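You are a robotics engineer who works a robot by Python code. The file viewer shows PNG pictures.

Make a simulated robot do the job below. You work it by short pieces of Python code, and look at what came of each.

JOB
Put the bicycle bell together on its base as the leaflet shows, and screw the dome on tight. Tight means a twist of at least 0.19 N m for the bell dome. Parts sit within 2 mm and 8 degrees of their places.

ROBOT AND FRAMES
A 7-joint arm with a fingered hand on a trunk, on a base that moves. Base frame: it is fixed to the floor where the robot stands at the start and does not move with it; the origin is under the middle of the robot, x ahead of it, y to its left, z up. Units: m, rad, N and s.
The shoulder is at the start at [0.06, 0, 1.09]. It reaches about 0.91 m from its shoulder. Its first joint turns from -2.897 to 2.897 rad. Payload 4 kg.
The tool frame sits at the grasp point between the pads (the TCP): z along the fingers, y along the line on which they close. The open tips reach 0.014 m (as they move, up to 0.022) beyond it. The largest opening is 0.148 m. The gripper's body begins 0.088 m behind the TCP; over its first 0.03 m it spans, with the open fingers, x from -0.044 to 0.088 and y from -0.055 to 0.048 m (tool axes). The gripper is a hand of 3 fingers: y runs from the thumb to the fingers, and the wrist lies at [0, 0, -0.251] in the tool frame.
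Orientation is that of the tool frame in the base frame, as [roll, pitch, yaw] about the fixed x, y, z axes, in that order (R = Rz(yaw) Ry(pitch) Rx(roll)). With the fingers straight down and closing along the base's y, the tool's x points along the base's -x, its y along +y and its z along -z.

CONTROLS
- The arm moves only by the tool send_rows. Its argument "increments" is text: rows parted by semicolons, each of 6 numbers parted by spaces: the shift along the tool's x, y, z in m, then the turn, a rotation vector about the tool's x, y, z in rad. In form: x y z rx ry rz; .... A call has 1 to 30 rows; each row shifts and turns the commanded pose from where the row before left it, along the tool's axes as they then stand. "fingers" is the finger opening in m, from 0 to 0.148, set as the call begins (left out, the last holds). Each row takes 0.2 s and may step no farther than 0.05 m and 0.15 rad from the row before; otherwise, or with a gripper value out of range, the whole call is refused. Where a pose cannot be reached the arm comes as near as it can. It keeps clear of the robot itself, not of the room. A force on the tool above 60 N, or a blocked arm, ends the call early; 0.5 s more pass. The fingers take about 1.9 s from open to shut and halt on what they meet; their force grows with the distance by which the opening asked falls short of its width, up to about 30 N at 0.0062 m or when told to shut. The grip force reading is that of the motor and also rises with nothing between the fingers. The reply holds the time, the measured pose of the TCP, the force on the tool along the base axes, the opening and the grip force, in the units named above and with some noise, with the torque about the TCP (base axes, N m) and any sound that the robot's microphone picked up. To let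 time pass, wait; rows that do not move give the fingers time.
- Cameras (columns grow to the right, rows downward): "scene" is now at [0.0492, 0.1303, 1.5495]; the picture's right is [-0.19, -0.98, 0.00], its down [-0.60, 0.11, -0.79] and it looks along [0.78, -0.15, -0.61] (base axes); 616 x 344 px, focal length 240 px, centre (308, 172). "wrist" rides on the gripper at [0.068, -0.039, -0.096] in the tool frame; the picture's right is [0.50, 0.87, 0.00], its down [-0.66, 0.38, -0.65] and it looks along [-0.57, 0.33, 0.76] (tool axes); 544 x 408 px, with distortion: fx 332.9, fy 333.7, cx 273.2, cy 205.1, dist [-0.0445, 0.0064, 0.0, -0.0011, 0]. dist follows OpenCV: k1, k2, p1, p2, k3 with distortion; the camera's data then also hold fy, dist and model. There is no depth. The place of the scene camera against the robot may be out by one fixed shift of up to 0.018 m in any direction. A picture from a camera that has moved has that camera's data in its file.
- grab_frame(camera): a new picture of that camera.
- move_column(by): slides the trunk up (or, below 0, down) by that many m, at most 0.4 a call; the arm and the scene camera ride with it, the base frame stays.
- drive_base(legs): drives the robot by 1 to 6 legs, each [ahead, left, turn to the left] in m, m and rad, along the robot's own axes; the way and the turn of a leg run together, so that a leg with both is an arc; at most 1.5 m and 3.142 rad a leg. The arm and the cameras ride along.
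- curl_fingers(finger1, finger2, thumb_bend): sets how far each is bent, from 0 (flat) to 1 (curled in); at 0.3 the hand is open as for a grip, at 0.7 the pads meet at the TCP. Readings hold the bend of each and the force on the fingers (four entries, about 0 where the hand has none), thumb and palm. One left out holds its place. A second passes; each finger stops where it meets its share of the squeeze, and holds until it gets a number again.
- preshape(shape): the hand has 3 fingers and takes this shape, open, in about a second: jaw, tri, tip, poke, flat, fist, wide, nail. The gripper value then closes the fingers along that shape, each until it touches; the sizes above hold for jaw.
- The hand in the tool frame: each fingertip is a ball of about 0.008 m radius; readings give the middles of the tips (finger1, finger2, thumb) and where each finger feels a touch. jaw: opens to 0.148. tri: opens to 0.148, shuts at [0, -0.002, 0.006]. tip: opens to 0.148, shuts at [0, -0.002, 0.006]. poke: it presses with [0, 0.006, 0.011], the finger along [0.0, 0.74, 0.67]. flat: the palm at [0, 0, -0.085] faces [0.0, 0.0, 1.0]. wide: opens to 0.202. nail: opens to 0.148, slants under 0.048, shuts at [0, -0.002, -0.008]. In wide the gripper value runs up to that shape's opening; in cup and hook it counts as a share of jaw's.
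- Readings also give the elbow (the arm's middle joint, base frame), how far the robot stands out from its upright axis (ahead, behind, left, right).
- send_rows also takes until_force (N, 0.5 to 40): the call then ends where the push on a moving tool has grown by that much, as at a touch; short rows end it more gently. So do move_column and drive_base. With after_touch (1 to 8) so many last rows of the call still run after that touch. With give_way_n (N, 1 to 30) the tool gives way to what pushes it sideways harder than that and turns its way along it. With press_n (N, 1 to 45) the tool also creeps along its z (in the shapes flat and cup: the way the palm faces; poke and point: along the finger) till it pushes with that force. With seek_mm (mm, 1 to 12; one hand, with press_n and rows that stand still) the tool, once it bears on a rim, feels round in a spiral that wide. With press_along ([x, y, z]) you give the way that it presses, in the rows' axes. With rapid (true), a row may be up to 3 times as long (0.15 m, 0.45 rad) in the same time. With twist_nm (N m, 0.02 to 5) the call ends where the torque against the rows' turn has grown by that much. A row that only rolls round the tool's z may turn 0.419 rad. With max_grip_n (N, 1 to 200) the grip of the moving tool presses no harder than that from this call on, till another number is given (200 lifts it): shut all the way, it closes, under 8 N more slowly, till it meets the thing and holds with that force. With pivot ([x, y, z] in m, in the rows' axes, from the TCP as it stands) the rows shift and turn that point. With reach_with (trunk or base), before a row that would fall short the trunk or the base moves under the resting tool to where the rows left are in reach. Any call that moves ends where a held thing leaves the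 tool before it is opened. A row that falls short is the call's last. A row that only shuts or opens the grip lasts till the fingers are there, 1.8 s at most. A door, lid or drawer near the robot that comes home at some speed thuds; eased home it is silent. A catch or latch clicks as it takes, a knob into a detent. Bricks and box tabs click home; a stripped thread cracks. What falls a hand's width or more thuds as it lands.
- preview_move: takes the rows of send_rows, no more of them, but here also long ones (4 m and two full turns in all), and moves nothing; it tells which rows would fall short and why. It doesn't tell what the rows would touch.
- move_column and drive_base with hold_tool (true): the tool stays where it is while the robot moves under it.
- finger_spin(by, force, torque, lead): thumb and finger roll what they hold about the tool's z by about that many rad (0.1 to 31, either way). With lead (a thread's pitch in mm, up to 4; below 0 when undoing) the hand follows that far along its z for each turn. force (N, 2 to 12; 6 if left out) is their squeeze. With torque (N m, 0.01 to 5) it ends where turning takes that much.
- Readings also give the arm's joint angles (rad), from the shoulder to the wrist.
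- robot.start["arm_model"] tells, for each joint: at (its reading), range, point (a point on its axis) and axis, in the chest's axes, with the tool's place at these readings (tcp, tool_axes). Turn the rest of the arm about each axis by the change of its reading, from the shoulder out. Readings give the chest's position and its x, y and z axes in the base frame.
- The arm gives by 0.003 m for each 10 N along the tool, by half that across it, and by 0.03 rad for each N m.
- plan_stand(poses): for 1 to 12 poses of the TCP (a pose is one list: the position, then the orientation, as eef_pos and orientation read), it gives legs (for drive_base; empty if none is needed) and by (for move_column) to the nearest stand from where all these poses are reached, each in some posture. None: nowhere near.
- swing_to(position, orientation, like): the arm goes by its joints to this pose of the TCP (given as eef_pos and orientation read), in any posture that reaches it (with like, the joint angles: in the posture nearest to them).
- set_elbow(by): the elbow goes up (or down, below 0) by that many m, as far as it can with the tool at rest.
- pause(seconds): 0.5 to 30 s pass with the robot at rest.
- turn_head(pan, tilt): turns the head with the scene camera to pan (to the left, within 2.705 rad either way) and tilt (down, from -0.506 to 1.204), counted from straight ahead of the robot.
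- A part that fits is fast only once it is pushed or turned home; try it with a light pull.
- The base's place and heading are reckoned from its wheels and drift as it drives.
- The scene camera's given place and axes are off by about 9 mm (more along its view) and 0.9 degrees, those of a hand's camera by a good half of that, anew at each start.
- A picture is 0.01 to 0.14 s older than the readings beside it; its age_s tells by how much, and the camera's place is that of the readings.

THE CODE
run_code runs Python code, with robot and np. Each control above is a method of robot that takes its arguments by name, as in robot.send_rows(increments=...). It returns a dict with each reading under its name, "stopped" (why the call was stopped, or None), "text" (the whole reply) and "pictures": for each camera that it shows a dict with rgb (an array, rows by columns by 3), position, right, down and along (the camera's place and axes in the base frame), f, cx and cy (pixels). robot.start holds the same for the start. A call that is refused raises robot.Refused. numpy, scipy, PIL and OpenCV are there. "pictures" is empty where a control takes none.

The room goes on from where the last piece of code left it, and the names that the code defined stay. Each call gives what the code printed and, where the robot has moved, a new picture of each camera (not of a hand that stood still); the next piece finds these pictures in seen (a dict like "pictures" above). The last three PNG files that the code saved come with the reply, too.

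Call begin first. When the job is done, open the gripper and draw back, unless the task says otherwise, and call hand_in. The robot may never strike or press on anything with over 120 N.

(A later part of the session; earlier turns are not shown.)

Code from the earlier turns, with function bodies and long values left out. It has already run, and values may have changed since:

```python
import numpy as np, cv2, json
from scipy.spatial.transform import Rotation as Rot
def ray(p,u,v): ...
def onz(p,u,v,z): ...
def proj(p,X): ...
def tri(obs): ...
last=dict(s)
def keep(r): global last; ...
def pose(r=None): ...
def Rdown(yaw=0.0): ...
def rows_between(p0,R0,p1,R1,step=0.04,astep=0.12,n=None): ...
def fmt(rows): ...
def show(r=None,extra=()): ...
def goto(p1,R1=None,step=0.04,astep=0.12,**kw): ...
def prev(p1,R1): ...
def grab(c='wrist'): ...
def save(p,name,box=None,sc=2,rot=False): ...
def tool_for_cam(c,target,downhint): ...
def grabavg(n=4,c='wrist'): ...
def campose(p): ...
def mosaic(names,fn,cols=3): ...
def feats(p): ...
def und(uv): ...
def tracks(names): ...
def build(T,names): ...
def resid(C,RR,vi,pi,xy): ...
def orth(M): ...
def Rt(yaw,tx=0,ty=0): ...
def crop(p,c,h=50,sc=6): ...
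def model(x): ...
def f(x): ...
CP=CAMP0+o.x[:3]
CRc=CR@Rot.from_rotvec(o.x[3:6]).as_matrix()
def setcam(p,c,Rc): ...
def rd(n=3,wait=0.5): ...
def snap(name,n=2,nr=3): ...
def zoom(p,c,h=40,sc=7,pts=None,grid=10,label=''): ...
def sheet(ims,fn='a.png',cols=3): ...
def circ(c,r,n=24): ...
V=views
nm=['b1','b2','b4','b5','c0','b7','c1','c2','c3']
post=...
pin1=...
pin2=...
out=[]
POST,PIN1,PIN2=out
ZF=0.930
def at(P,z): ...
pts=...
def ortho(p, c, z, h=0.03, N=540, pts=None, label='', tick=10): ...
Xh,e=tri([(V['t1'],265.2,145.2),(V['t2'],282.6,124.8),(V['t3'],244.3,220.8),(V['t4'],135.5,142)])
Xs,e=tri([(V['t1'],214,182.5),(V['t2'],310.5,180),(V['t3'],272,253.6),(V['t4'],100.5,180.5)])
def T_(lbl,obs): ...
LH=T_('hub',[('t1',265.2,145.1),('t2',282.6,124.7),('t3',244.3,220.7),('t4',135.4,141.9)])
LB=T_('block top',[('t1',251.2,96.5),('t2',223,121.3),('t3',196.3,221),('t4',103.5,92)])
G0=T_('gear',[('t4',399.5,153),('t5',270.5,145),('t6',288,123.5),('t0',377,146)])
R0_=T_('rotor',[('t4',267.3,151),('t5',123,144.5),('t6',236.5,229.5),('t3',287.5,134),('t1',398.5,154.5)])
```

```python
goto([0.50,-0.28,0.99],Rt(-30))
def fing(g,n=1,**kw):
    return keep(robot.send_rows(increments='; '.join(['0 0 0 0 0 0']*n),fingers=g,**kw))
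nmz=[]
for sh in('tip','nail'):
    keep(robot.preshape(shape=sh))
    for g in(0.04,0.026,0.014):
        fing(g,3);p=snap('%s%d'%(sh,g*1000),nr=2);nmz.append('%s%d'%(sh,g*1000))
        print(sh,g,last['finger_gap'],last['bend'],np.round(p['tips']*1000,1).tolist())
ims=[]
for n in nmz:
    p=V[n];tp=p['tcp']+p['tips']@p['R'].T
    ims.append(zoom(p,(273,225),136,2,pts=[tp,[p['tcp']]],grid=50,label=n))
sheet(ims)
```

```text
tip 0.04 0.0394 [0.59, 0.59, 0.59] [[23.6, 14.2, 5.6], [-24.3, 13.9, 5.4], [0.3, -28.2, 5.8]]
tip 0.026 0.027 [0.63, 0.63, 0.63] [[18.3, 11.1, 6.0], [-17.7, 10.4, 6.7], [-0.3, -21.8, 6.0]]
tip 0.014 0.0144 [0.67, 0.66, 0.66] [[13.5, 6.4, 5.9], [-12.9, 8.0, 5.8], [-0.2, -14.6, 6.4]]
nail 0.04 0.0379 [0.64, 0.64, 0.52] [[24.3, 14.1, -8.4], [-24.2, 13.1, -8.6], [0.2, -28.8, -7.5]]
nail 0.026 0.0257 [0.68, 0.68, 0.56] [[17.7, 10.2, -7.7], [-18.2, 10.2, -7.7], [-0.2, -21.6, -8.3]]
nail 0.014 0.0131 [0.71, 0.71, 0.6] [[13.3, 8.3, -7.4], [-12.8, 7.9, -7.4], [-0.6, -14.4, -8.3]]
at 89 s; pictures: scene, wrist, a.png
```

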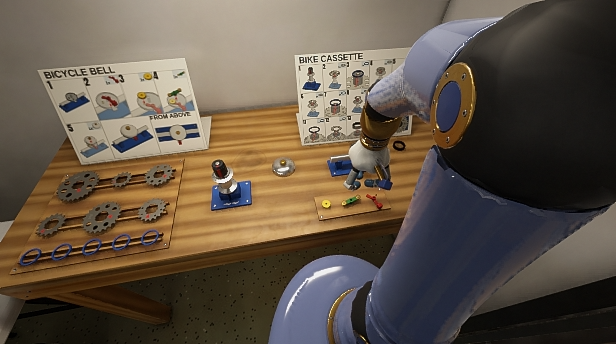

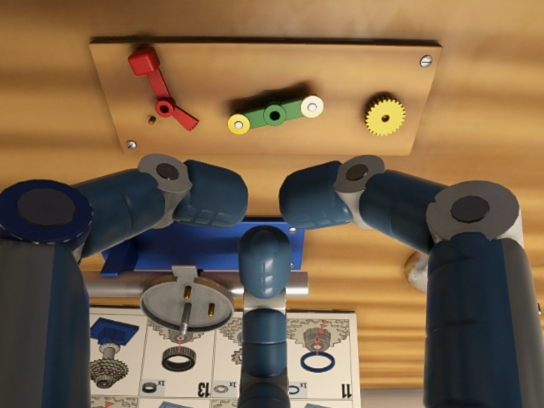

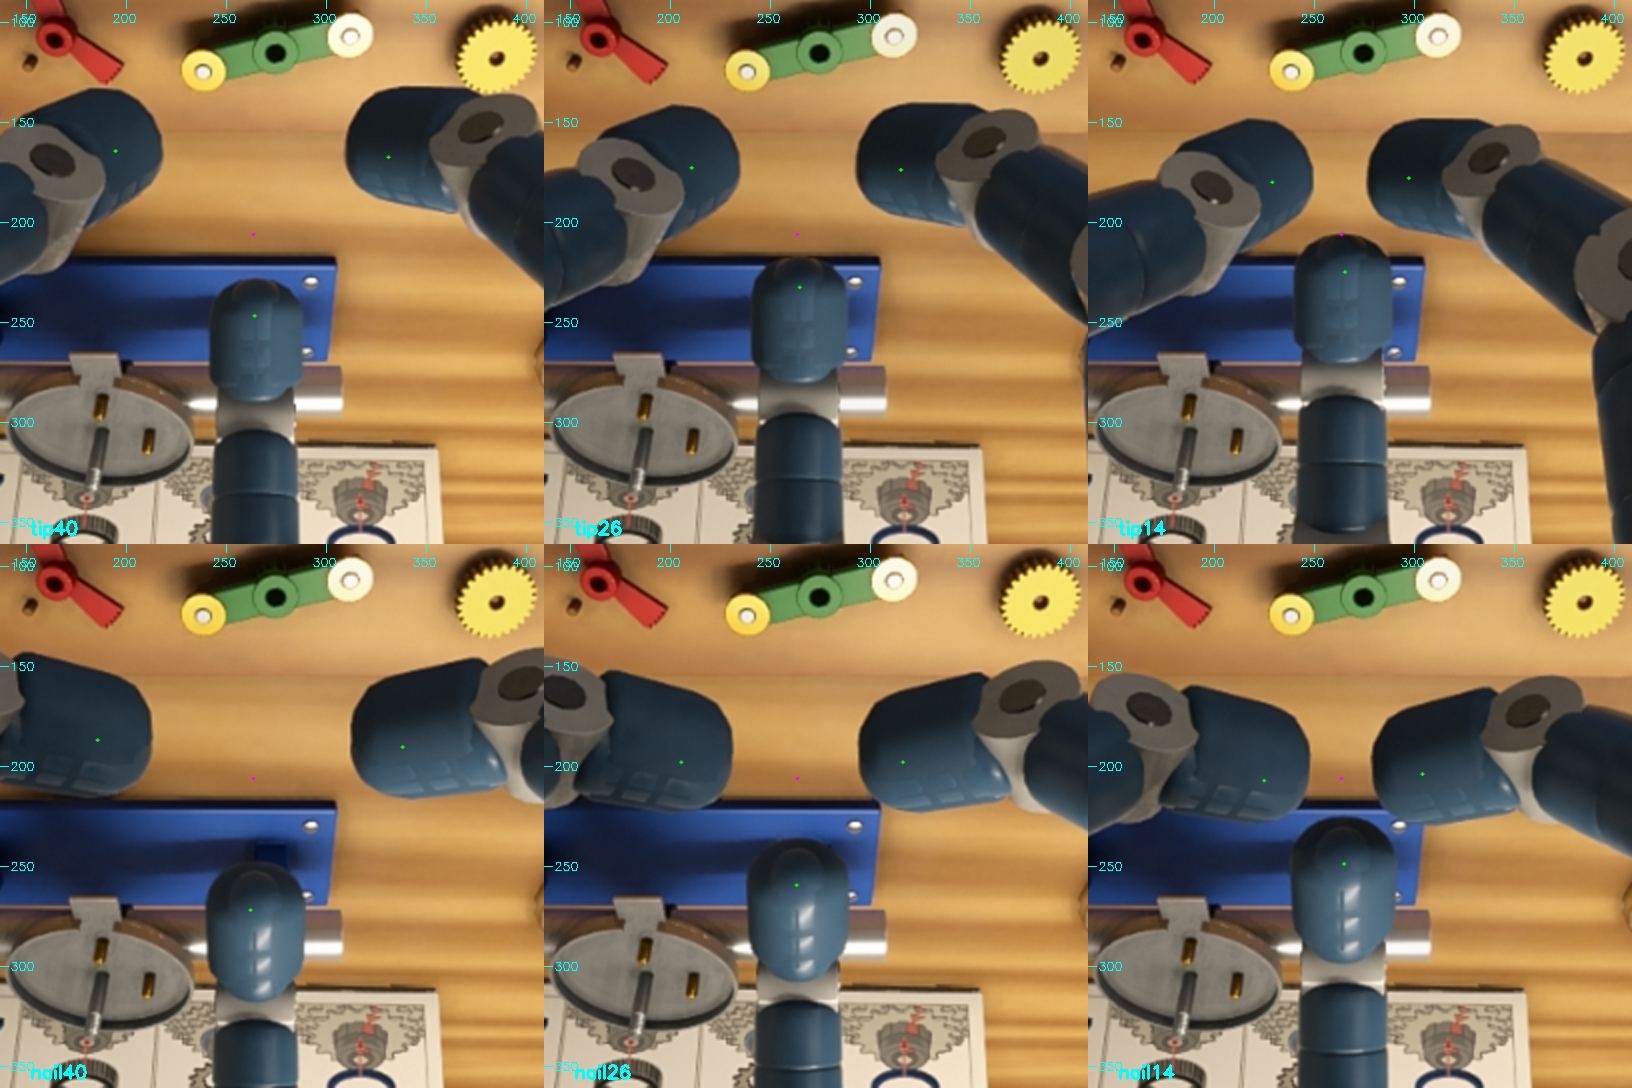

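```python
keep(robot.preshape(shape='tip'));fing(0.034,2)
def yaw_of(R): return np.degrees(np.arctan2(R[1,1],R[0,1]))-90
def servo(P,R,tol=0.0003,atol=0.003,it=4,verbose=True,**kw):
    P=np.array(P,float)
    for i in range(it):
        p0,R0,_=rd(2)
        e=P-p0;a=Rot.from_matrix(R@R0.T).as_rotvec()
        if np.linalg.norm(e)<tol and np.linalg.norm(a)<atol: break
        r=keep(robot.send_rows(increments=fmt(rows_between(p0,R0,P,R,0.02,0.1)),**kw))
        if r['stopped']: print('STOPPED',r['stopped']);break
    else:
        p0,R0,_=rd(2);e=P-p0;a=Rot.from_matrix(R@R0.T).as_rotvec()
    if verbose: print('servo it',i,'err mm',np.round(e*1000,2),'mrad',np.round(a*1000,1),'F',last['ft_force'])
    return p0,R0
goto([0.49,-0.34,0.97],Rt(-115));
goto([0.4848,-0.3544,0.93],Rt(-198.1));show(extra=['joint angles'])
servo([0.4848,-0.3544,0.915],Rt(-198.1))
P,R,rs=rd(8);print(np.std([r['eef_pos'] for r in rs],0),np.std([r['ft_force'] for r in rs],0))
p=snap('l0')
sheet([ortho(p,[0.505,-0.348],z,0.035,pts=[[LH],[LB]],label='l0') for z in(0.8765,0.8815)],cols=2)
```

```text
t 98.5 pos [0.485, -0.3543, 0.9298] ori [-3.138, -0.002, -0.32] F [0.1, 0.5, -0.2] T [0.03, 0.01, 0.02] gap 0.0347 grip 0.2 stop None
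   joint angles [-0.576, 0.457, -1.218, 2.278, 0.623, 0.798, 0.82]
servo it 3 err mm [ 0.25 -0.4   0.5 ] mrad [-1.5  0.5  1.1] F [0.4, 0.0, -0.7]
[0. 0. 0.] [0.2634 0.324  0.4807]
at 111 s; pictures: scene, wrist, a.png
```

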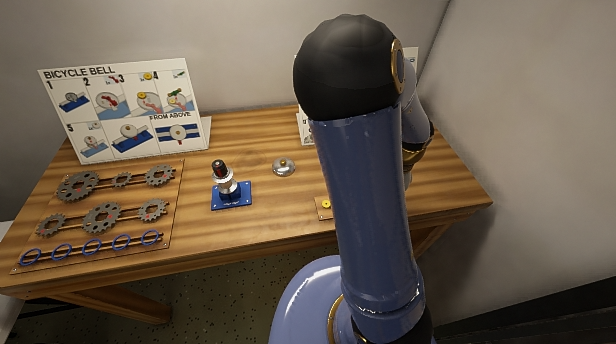

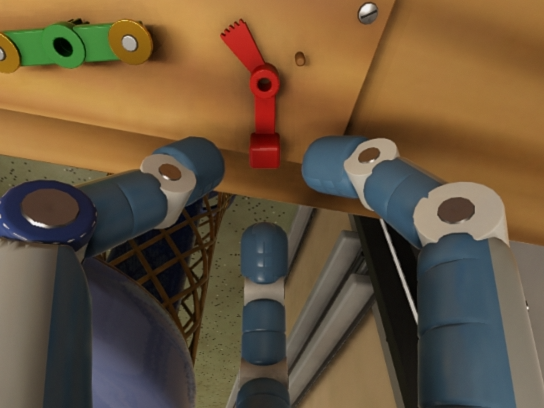

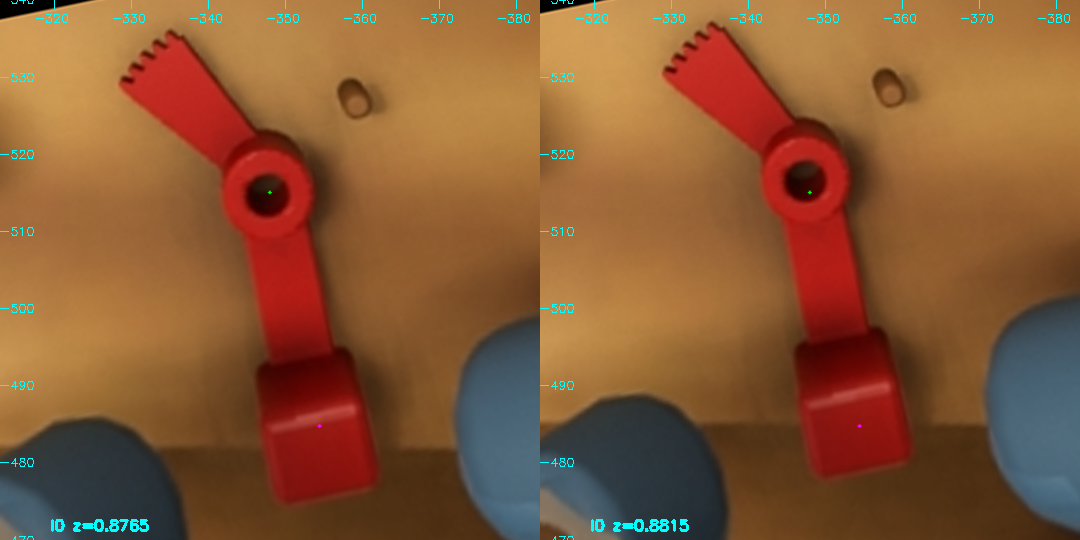

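```python
RL=Rt(-198.1)
servo([0.4861,-0.3539,0.892],RL,tol=0.0005)
r=keep(robot.send_rows(increments='; '.join(['0 0 0.001 0 0 0']*14),until_force=2.5));print(r['text'])
```

```text
servo it 3 err mm [-1.2 -0.1  0.3] mrad [-5.9 -0.2  1.1] F [-0.5, -1.1, 0.2]
time: 122.2
eef_pos: [0.4883, -0.3551, 0.8824]
orientation: [-3.136, 0.0, -0.317]
ft_force: [-0.2, 0.1, 3.8]
ft_torque: [-0.07, -0.01, -0.01]
finger_gap: 0.034
finger_force: 0.2
shape: tip
bend: [0.61, 0.61, 0.6]
finger forces: [2.2, 0.0, 0.0, 0.1, 0.1, 0.0]
fingertips: [[0.0205, 0.0119, 0.0057], [-0.021, 0.0111, 0.0058], [-0.0001, -0.0244, 0.0064]]
touch: [[0.0191, 0.0127, 0.0145], -, -]
joint angles: [-0.412, 0.546, -1.026, 2.306, 0.778, 0.691, 0.696]
elbow: [0.3774, -0.1566, 1.3702]
joints allow a turn about the tool's z of: [2.618, -5.411]
trunk travel left (down, up): [-0.524, 0.066]
robot x, y, heading: [0.1349, -0.2052, 0.0]
stands out: [0.461, 0.335, 0.324, 0.296]
chest position: [0.1314, -0.204, 1.0895]
chest axes: [[1.0, 0.0015, 0.0], [-0.0015, 1.0, -0.0001], [0.0, 0.0001, 1.0]]
head pan, tilt: [-0.201, 0.899]
stopped in row 12: the force on the tool changed by as much as was asked; the commanded pose now lies on the row's line, as far along as the tool got
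at 122 s; pictures: scene, wrist
```

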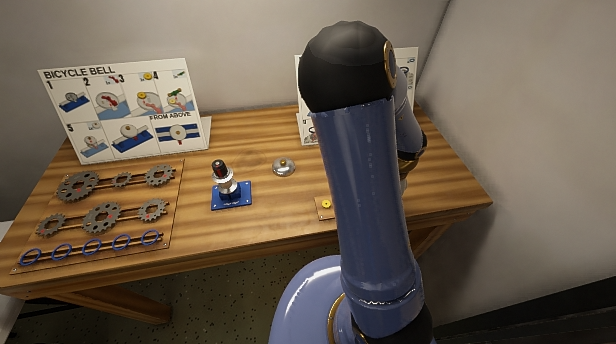

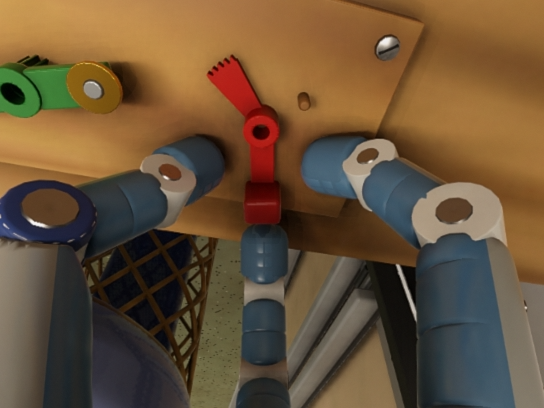

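```python
def step(d,rv=(0,0,0),n=1,still=0,**kw):
    # shift d (base axes, m) and turn rv (base axes) in n rows
    p0,R0=pose()
    rows=rows_between(p0,R0,p0+np.array(d,float),Rot.from_rotvec(rv).as_matrix()@R0,n=n)+[np.zeros(6)]*still
    return keep(robot.send_rows(increments=fmt(rows),**kw))
def err(P,R):
    p0,R0=pose();return np.array(P)-p0,Rot.from_matrix(R@R0.T).as_rotvec()
PT=np.array([0.4861,-0.3539,0.886])
step([0,0,0.004],n=2)
for i in range(7):
    e,a=err(PT,RL);print('after move',e*1000,a*1000,last['joint angles'],last['chest position'])
    keep(robot.pause(seconds=0.5))
    e,a=err(PT,RL);print('  after pause',e*1000,a*1000)
    if i<2: step([0,0,0],n=2)
    else: step(e*0.6,a*0.5)
```

```text
after move [-1.8 -0.2  0.1] [-5.9373 -0.1603  1.101 ] [-0.421, 0.539, -1.037, 2.306, 0.768, 0.696, 0.705] [0.1315, -0.204, 1.0894]
  after pause [-2.1 -0.5 -0.2] [-5.9373 -0.1603  1.101 ]
after move [-2.1 -0.5 -0.2] [-5.9373 -0.1603  1.101 ] [-0.424, 0.538, -1.038, 2.306, 0.766, 0.698, 0.709] [0.1315, -0.204, 1.0894]
  after pause [-2.1 -0.5 -0.2] [-5.9373 -0.1603  1.101 ]
after move [-2.1 -0.5 -0.2] [-5.9373 -0.1603  1.101 ] [-0.424, 0.538, -1.038, 2.306, 0.766, 0.698, 0.709] [0.1315, -0.204, 1.0894]
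  after pause [-2.1 -0.5 -0.2] [-5.9373 -0.1603  1.101 ]
after move [-1.1 -0.2  1.2] [-5.9373 -0.1603  1.101 ] [-0.421, 0.536, -1.038, 2.309, 0.766, 0.696, 0.703] [0.1314, -0.2041, 1.0894]
  after pause [-1.2 -0.3  1.1] [-5.9373 -0.1603  1.101 ]
after move [ 0.6  0.1 -1.4] [ 2.7919 -3.0187  1.0918] [-0.435, 0.534, -1.047, 2.314, 0.759, 0.689, 0.712] [0.1313, -0.2038, 1.0894]
  after pause [ 0.4  0.1 -1.3] [ 2.7919 -3.0187  1.0918]
after move [ 1.6  0.6 -1.4] [ 2.7919 -3.0187  1.0918] [-0.436, 0.534, -1.047, 2.314, 0.759, 0.689, 0.716] [0.1314, -0.204, 1.0894]
  after pause [ 1.6  0.6 -1.4] [ 2.7919 -3.0187  1.0918]
after move [0.  0.  0.1] [ 2.7919 -3.0187  1.0918] [-0.431, 0.539, -1.04, 2.311, 0.764, 0.688, 0.712] [0.1314, -0.204, 1.0894]
  after pause [0.  0.  0.1] [ 2.7919 -3.0187  1.0918]
at 130 s; pictures: scene, wrist
```

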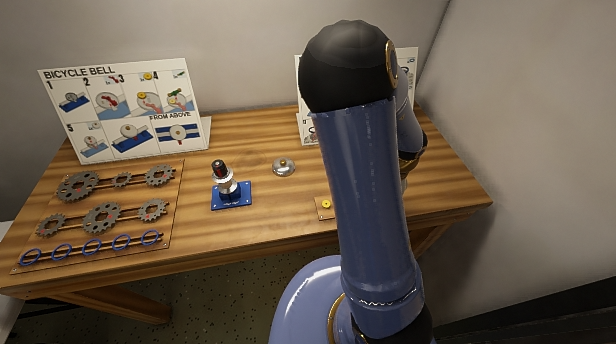

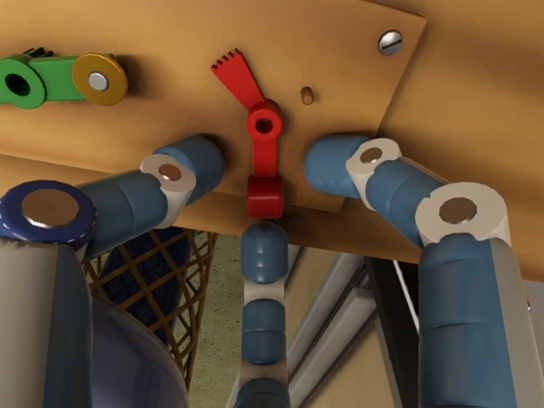

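```python
def servo(P,R=None,tol=0.0003,atol=0.008,it=6,verbose=True,gain=0.85,**kw):
    P=np.array(P,float)
    for i in range(it+1):
        keep(robot.pause(seconds=0.5));p0,R0=pose()
        e=P-p0;a=Rot.from_matrix(R@R0.T).as_rotvec() if R is not None else np.zeros(3)
        if (np.linalg.norm(e)<tol and np.linalg.norm(a)<atol) or i==it: break
        g=gain if np.linalg.norm(e)<0.003 else 1
        R1=R0 if np.linalg.norm(a)<atol else R
        r=keep(robot.send_rows(increments=fmt(rows_between(p0,R0,p0+g*e,R1,0.01,0.1)),**kw))
        if r['stopped']: print('STOPPED',r['stopped']);break
    if verbose: print('servo it',i,'err mm',np.round(e*1000,2),'mrad',np.round(a*1000,1),'F',last['ft_force'])
    return p0,R0
servo([0.4861,-0.3539,0.8842],tol=0.0004)
fing(0.022,2)
r=fing(0.0,3,max_grip_n=7);print(r['text'])
p=snap('l1',nr=1);save(p,'a.png',box=(150,30,400,300),sc=4)
```

```text
servo it 6 err mm [-1.1 -1.2 -0.4] mrad [0. 0. 0.] F [0.0, 0.6, -0.2]
time: 140.1
eef_pos: [0.4871, -0.3527, 0.8849]
orientation: [-3.138, 0.002, -0.311]
ft_force: [0.7, 0.3, 0.1]
mean force: [-0.06, -0.11, 0.86]
ft_torque: [-0.02, 0.01, -0.04]
finger_gap: 0.0184
finger_force: 6.0
shape: tip
bend: [0.67, 0.69, 0.65]
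finger forces: [3.2, 2.6, 0.0, 0.0, 3.7, 0.1]
fingertips: [[0.0123, 0.007, 0.0036], [-0.0099, 0.0058, 0.0035], [-0.0004, -0.0165, 0.0058]]
touch: [[0.0087, 0.0023, 0.0037], [-0.0055, 0.003, 0.0033], [0.0021, -0.0104, 0.0049]]
joint angles: [-0.421, 0.538, -1.03, 2.309, 0.768, 0.691, 0.7]
elbow: [0.3817, -0.153, 1.3683]
joints allow a turn about the tool's z of: [2.618, -5.411]
trunk travel left (down, up): [-0.524, 0.066]
robot x, y, heading: [0.1349, -0.2052, 0.0]
stands out: [0.46, 0.335, 0.324, 0.296]
chest position: [0.1314, -0.204, 1.0894]
chest axes: [[1.0, 0.0015, 0.0], [-0.0015, 1.0, -0.0001], [0.0, 0.0001, 1.0]]
head pan, tilt: [-0.201, 0.899]
at 141 s; pictures: scene, wrist, a.png
```

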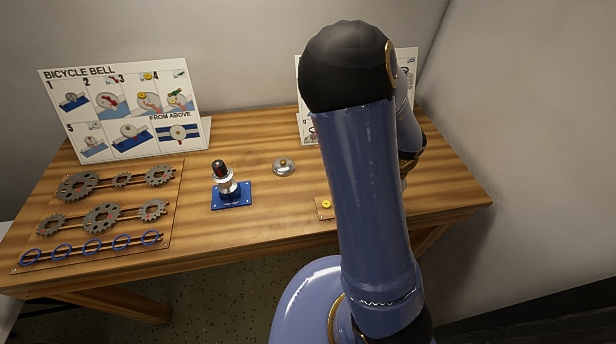

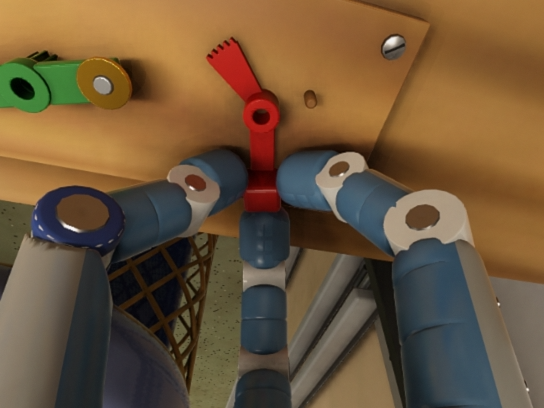

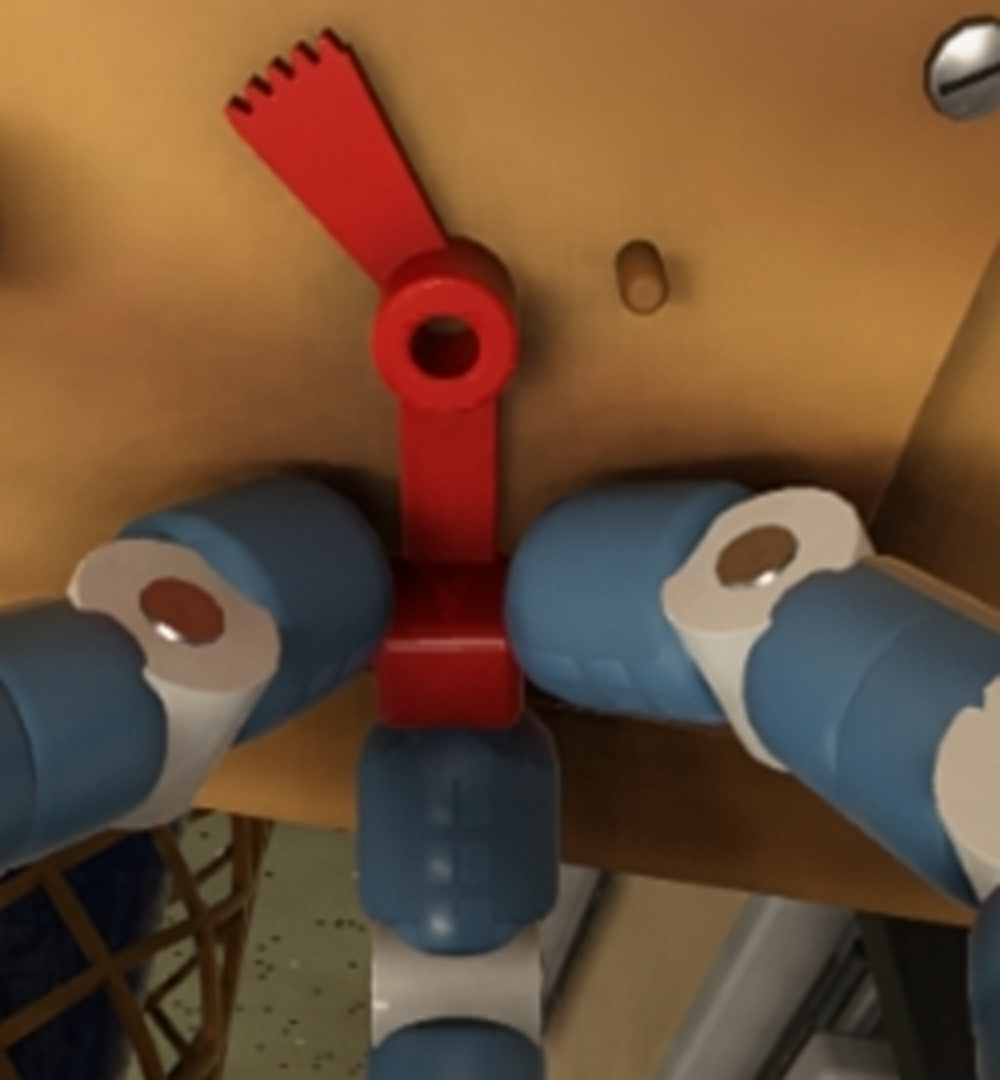

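```python
fing(0.026,3)
p=snap('l2',nr=1)
print(last['eef_pos'],p['tips'])
sheet([ortho(p,[0.505,-0.348],z,0.035,pts=[[LH],[LB]],label='l2') for z in(0.8765,0.8815)],cols=2)
r=keep(robot.send_rows(increments='; '.join(['0 0 0.0005 0 0 0']*8),until_force=1.5));show(extra=['finger forces','touch'])
```

```text
[0.4872, -0.3527, 0.8846] [[ 0.0183  0.0096  0.0055]
 [-0.0175  0.011   0.0064]
 [ 0.0006 -0.0208  0.006 ]]
t 144.0 pos [0.4873, -0.3528, 0.883] ori [-3.138, 0.002, -0.311] F [-0.6, -1.0, 0.1] T [-0.01, -0.01, 0.0] gap 0.0255 grip 0.1 stop stopped in row 4: the force on the tool changed by as much as was asked; the commanded pose now lies on the row's line, as far along as the tool got
   finger forces [0.2, 0.1, 0.0, 0.0, 0.4, 0.0]
   touch [None, None, [0.0007, -0.023, 0.0148]]
at 144 s; pictures: scene, wrist, a.png
```

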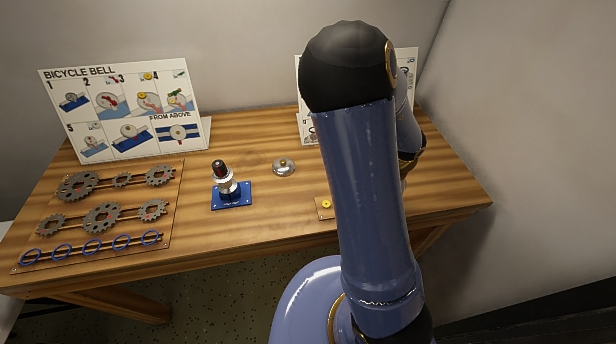

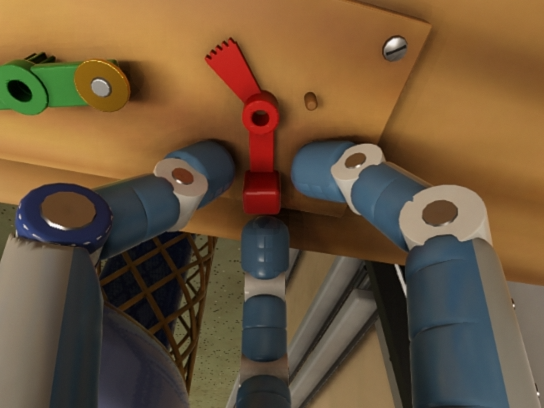

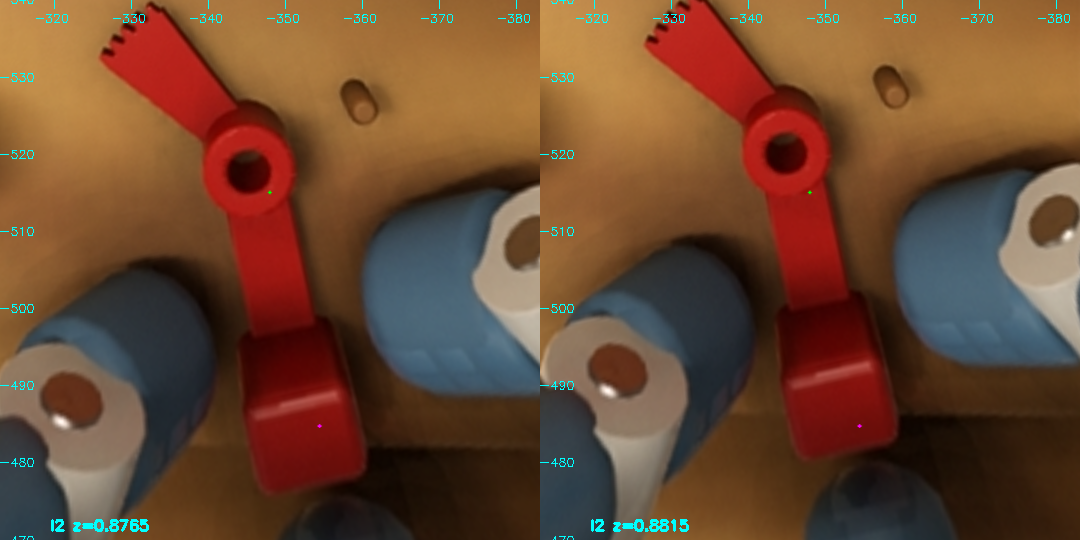

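```python
r=fing(0.0,4,max_grip_n=7);show(extra=['finger forces','touch','fingertips'])
p3=snap('l3',nr=1)
step([0,0,0.02],n=5);show(extra=['finger forces','touch','fingertips'])
p4=snap('l4',nr=1)
sheet([zoom(p,(262,120),100,4,grid=20) for p in(p3,p4)],cols=2)
```

```text
t 145.3 pos [0.4875, -0.3528, 0.8832] ori [-3.138, 0.001, -0.311] F [0.4, 0.0, 1.7] T [0.0, -0.02, -0.01] gap 0.0108 grip 4.1 stop None
   finger forces [7.1, 4.0, 0.0, 0.0, 6.1, 0.0]
   touch [[0.0098, 0.0039, 0.0077], [-0.0049, 0.003, 0.0061], [0.0026, -0.0084, 0.0059]]
   fingertips [[0.0129, 0.0075, 0.0062], [-0.0106, 0.0059, 0.0059], [0.0007, -0.0127, 0.0061]]
t 147.3 pos [0.4884, -0.3517, 0.9031] ori [-3.138, 0.002, -0.311] F [-0.2, 0.3, -0.1] T [0.01, 0.01, 0.0] gap 0.0106 grip 4.9 stop None
   finger forces [6.1, 3.7, 0.0, 0.0, 5.8, 0.0]
   touch [[0.0097, 0.0044, 0.0057], [-0.0049, 0.0023, 0.0066], [0.0025, -0.0082, 0.006]]
   fingertips [[0.0129, 0.0075, 0.0062], [-0.009, 0.006, 0.0064], [0.0007, -0.0127, 0.0061]]
at 148 s; pictures: scene, wrist, a.png
```

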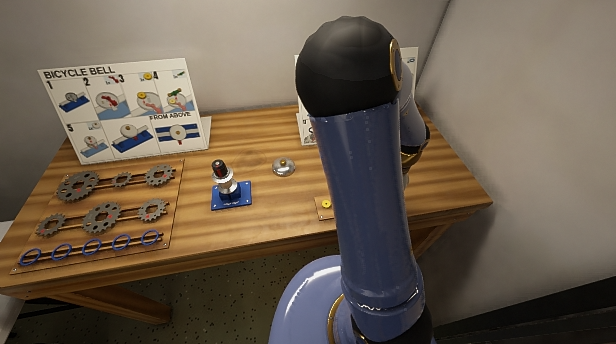

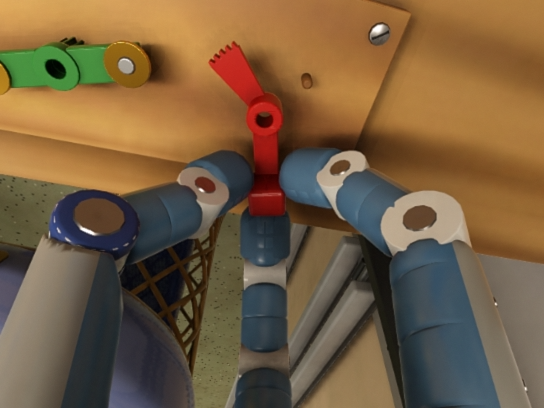

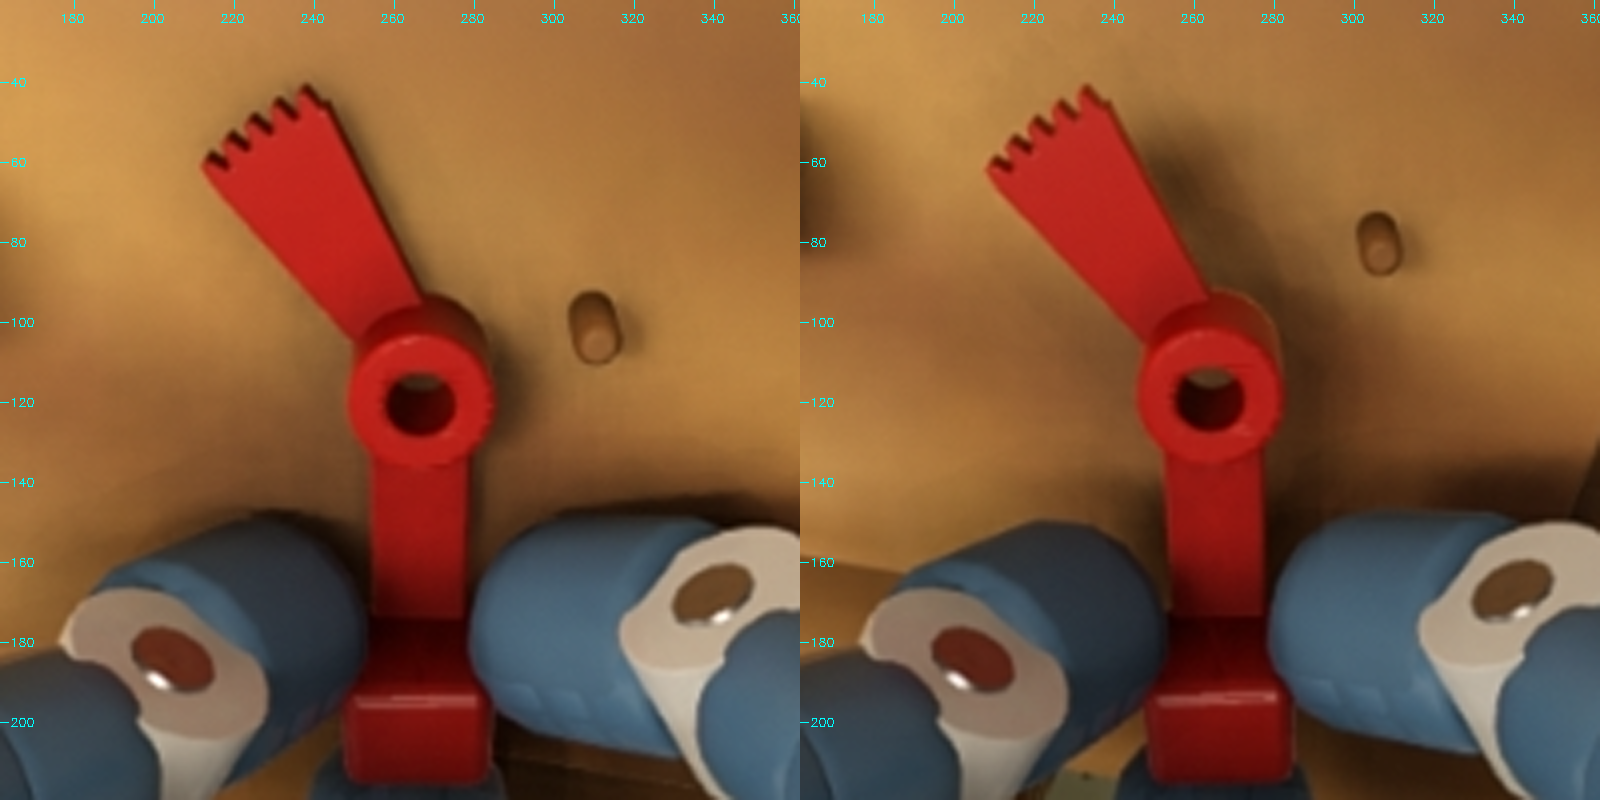

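```python
def toolcam(p):
    q=dict(p);q['position']=CP;q['right'],q['down'],q['along']=CRc[:,0],CRc[:,1],CRc[:,2];return q
def fit_hole(p,c,zt,r=0.0026,col='red',tool=True):
    pass
tc=toolcam(p4)
hubT=onz(tc,264,119.3,0.0062);blkT=onz(tc,264.8,204.5,0.0012)
print(hubT,blkT,np.linalg.norm((hubT-blkT)[:2]))
a1=onz(tc,264.8,140,0.0127);a2=onz(tc,265.7,170,0.0127)
dirT=(hubT-blkT);dirT[2]=0;dirT/=np.linalg.norm(dirT);print(np.degrees(np.arctan2(dirT[1],dirT[0])),np.degrees(np.arctan2((a1-a2)[1],(a1-a2)[0])))
d=Rt(-210)@dirT;hd=np.degrees(np.arctan2(d[1],d[0]));print('heading at -210',hd)
RL2=Rt(-210-hd+0.3)
step([0,0,0.08],n=4)
PT=at(PIN1,0.985)-RL2@np.r_[hubT[:2],0];print(PT)
goto(PT,RL2,step=0.02);show(extra=['finger forces','joint angles'])
servo(at(PT,0.963),RL2,tol=0.0006)
p=snap('l5',nr=1)
sheet([zoom(p,(262,100),100,6,grid=20,pts=[[PIN1,PIN2,POST],circ(at(PIN1,0.930),0.002,12)])],cols=1)
```

```text
[ 0.0273 -0.0152  0.0062] [-0.0001  0.0007  0.0012] 0.03171293956555178
-30.125735217665174 -31.08250749961766
heading at -210 0.1257352176651639
[ 0.6053 -0.3412  0.985 ]
t 150.6 pos [0.6066, -0.3407, 0.986] ori [3.14, 0.001, -0.524] F [-0.2, -0.1, -0.3] T [0.0, 0.01, -0.02] gap 0.0101 grip 5.0 stop None
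   finger forces [6.1, 2.4, 0.1, 0.0, 6.1, 0.0]
   joint angles [-0.539, 0.651, -1.176, 1.829, 0.665, 1.127, 1.222]
servo it 6 err mm [-0.09 -0.36 -1.1 ] mrad [1.9 0.1 3.4] F [0.9, 0.3, 0.5]
at 158 s; pictures: scene, wrist, a.png
```

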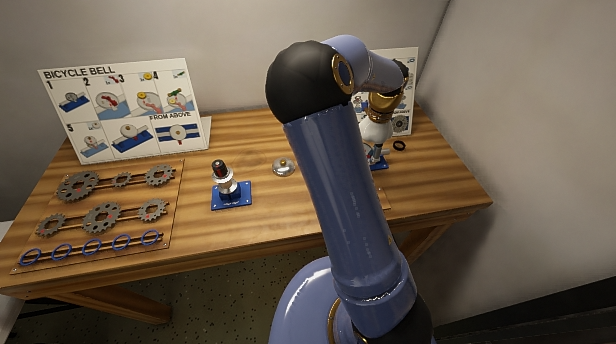

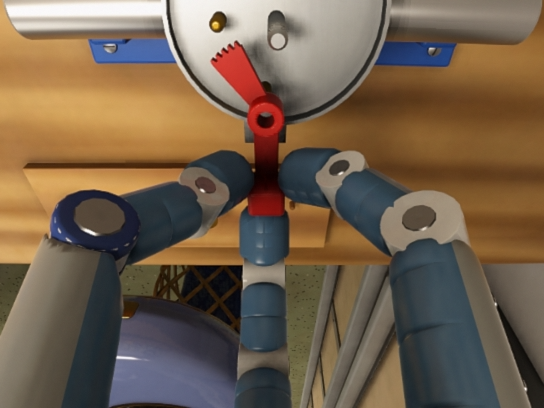

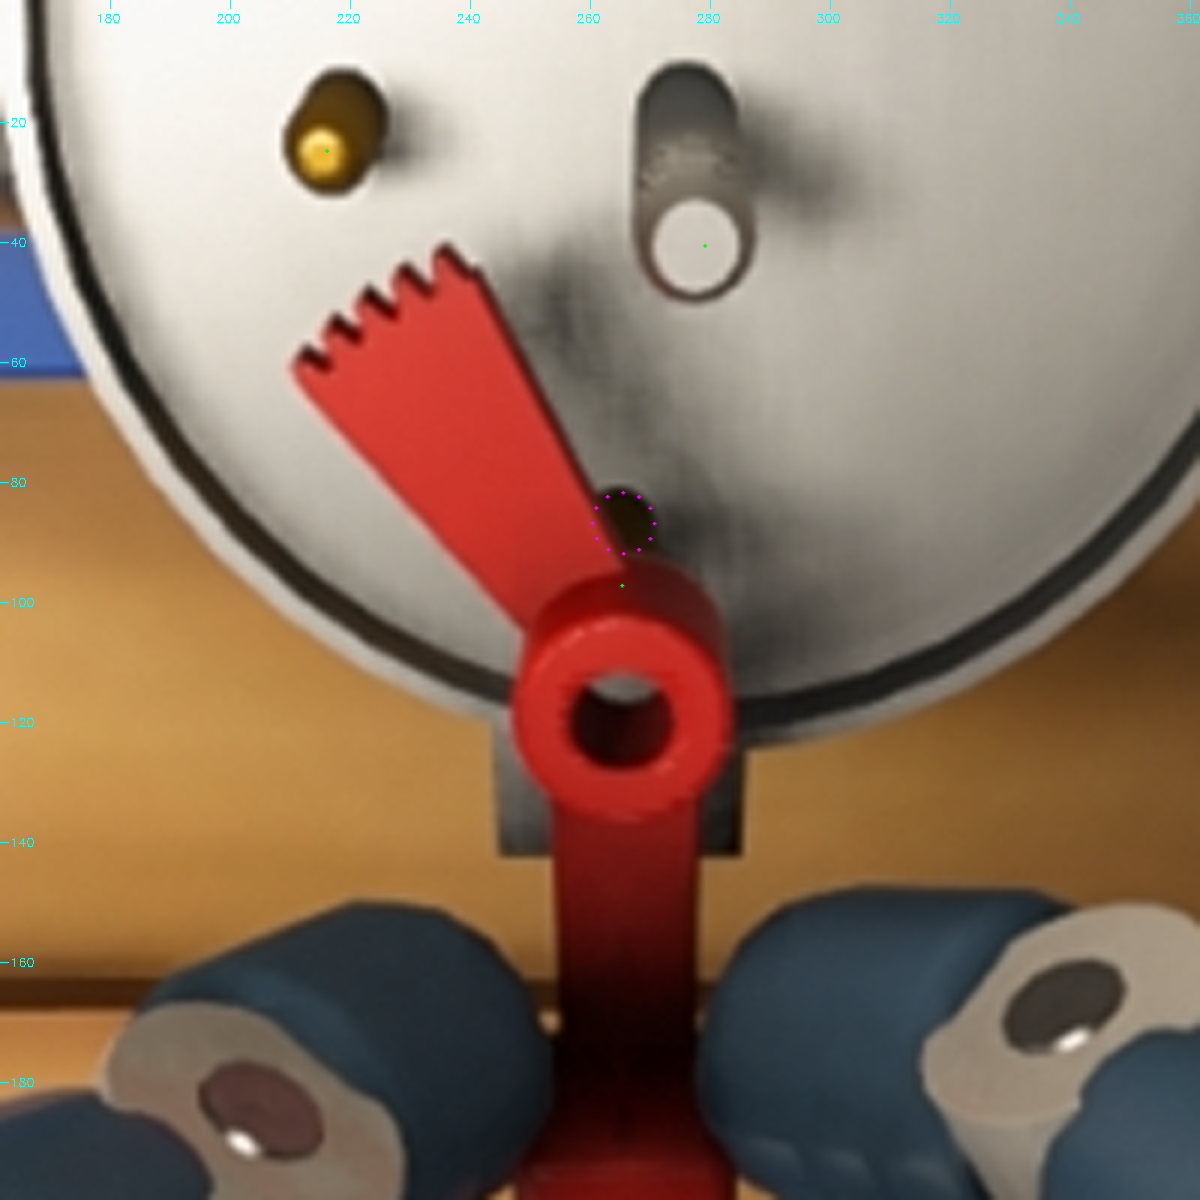

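```python
def track(ref,uv,p,h=14,s=8,up=4):
    g=lambda im:cv2.resize(im.astype(np.float32),None,fx=up,fy=up,interpolation=cv2.INTER_CUBIC)
    u,v=int(round(uv[0])),int(round(uv[1]))
    t=g(ref['rgb'][v-h:v+h+1,u-h:u+h+1]);I=g(p['rgb'][v-h-s:v+h+s+1,u-h-s:u+h+s+1])
    m=cv2.matchTemplate(I,t,cv2.TM_CCOEFF_NORMED);_,mx,_,l=cv2.minMaxLoc(m)
    return np.array(uv)+np.array(l)/up-s,mx
p5=V['l5']
corr=POST-onz(p5,277.5,40.5,POST[2]);corr2=PIN2-onz(p5,215.2,25.2,PIN2[2]);print(corr*1000,corr2*1000)
corr=(corr+corr2)/2
def hub_err(p):
    uv,sc_=track(p5,(265.2,119.2),p,h=12)
    hT=onz(toolcam(p),*uv,0.0062);hW=p['tcp']+p['R']@(hT+[0,0,0.009])+corr
    print('hole px',uv,round(sc_,2),'hub bottom',hW*1000,'pin-hub mm',(PIN1-hW)*1000);return PIN1-hW
e=hub_err(p5)
PT=p5['tcp']+np.r_[e[:2],0];PT[2]=0.9572
servo(PT,tol=0.0004,gain=0.6)
p=snap('l6',nr=1);e=hub_err(p)
sheet([zoom(p,(262,100),100,6,grid=20,pts=[[PIN1-corr,PIN2-corr,POST-corr],circ(at(PIN1,0.930)-corr,0.002,12)])],cols=1)
```

```text
[ 0.0079 -0.4204  0.    ] [ 0.1571 -0.2808  0.    ]
hole px [265.2 119.2] 1.0 hub bottom [ 636.8137 -342.0617  948.9038] pin-hub mm [-0.2123  0.5126 -8.9456]
servo it 6 err mm [ 0.29 -0.09 -0.5 ] mrad [0. 0. 0.] F [-0.1, -0.1, 0.8]
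hole px [265.2 119.2] 1.0 hub bottom [ 636.2137 -341.4617  942.5038] pin-hub mm [ 0.3877 -0.0874 -2.5456]
at 165 s; pictures: scene, wrist, a.png
```

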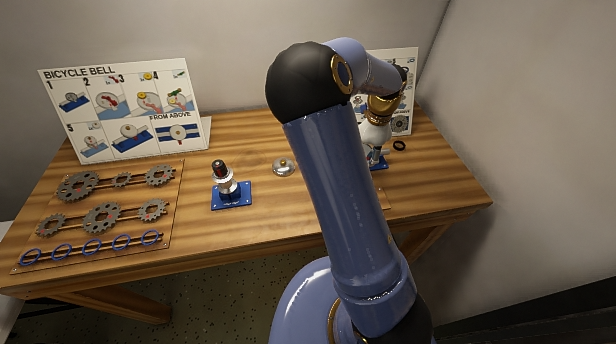

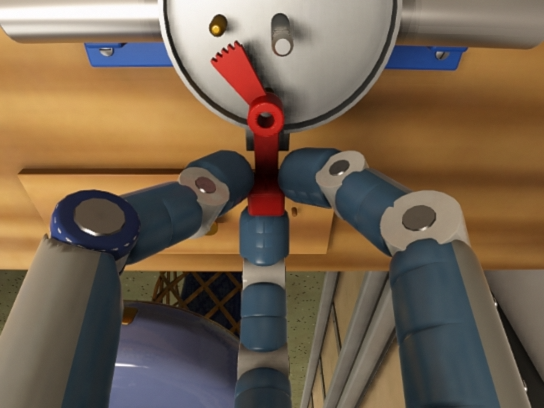

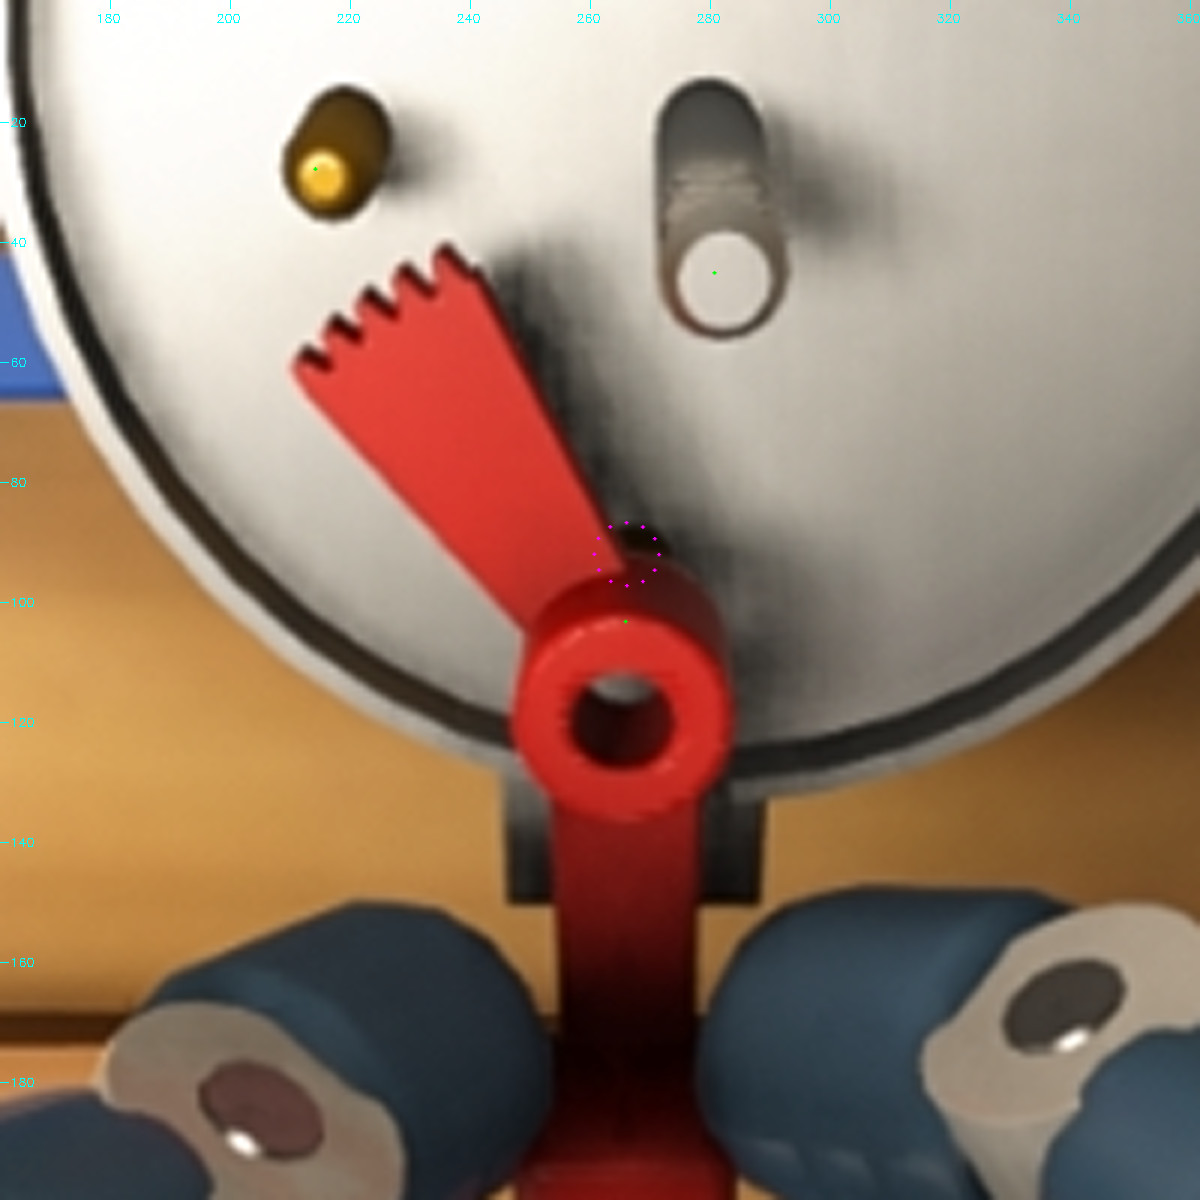

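```python
p6=V['l6']
def vis_corr(p):
    out=[]
    for Pw,uv0 in((POST,(282.3,45.6)),(PIN2,(215.3,28.7))):
        pr=proj(p,Pw)[0]
        # template from l6, searched round the prediction
        h,s_,up=9,7,4
        g=lambda im:cv2.resize(im.astype(np.float32),None,fx=up,fy=up,interpolation=cv2.INTER_CUBIC)
        u,v=int(round(uv0[0])),int(round(uv0[1]));U,Vv=int(round(pr[0])),int(round(pr[1]))
        m=cv2.matchTemplate(g(p['rgb'][Vv-h-s_:Vv+h+s_+1,U-h-s_:U+h+s_+1]),g(p6['rgb'][v-h:v+h+1,u-h:u+h+1]),cv2.TM_CCOEFF_NORMED)
        _,mx,_,l=cv2.minMaxLoc(m);uv=np.array(uv0)+[U-u,Vv-v]+np.array(l)/up-s_
        out.append(Pw-onz(p,*uv,Pw[2]))
    print('corr',np.round(np.array(out)[:,:2]*1000,2).tolist());return np.mean(out,0)
corr=vis_corr(p6);e=hub_err(p6)
step([e[0],e[1],-0.0015],n=2,still=1)
p=snap('l7',nr=1);corr=vis_corr(p);e=hub_err(p);show()
```

```text
corr [[0.24, 0.1], [0.36, -0.01]]
hole px [265.2 119.2] 1.0 hub bottom [ 636.4313 -341.0674  942.5038] pin-hub mm [ 0.1702 -0.4817 -2.5456]
corr [[0.35, -0.69], [0.5, -0.85]]
hole px [265.2 119.2] 0.99 hub bottom [ 636.4567 -341.583   941.4038] pin-hub mm [ 0.1447  0.0339 -1.4456]
t 166.3 pos [0.6047, -0.3399, 0.9566] ori [3.14, -0.001, -0.524] F [0.3, 0.8, 0.0] T [0.01, -0.01, 0.0] gap 0.0106 grip 6.6 stop None
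at 166 s; pictures: scene, wrist
```

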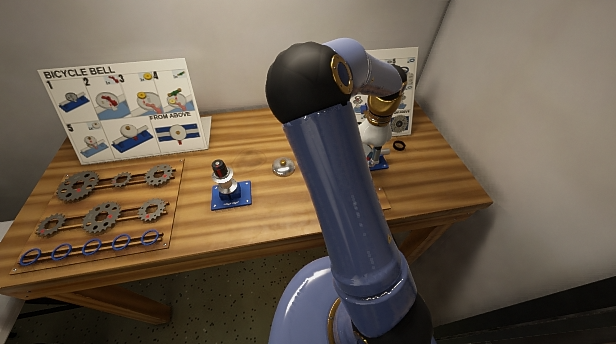

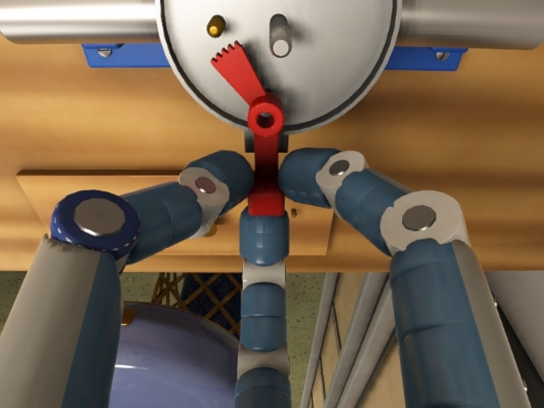

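```python
step([0.0001,0,-0.005],n=10,until_force=2.5);show()
p=snap('l8',nr=1);corr=vis_corr(p);e=hub_err(p)
sheet([zoom(p,(262,110),100,6,grid=20,pts=[[PIN1-corr,PIN2-corr,POST-corr]])],cols=1)
```

```text
t 168.7 pos [0.6055, -0.3419, 0.9526] ori [3.14, -0.001, -0.524] F [0.7, 0.7, 0.3] T [0.01, -0.03, -0.01] gap 0.01 grip 6.9 stop None
corr [[-0.12, 0.61], [-0.03, 0.28]]
hole px [264.2  118.95] 0.95 hub bottom [ 636.838  -341.9451  937.5032] pin-hub mm [-0.2365  0.396   2.455 ]
at 169 s; pictures: scene, wrist, a.png
```

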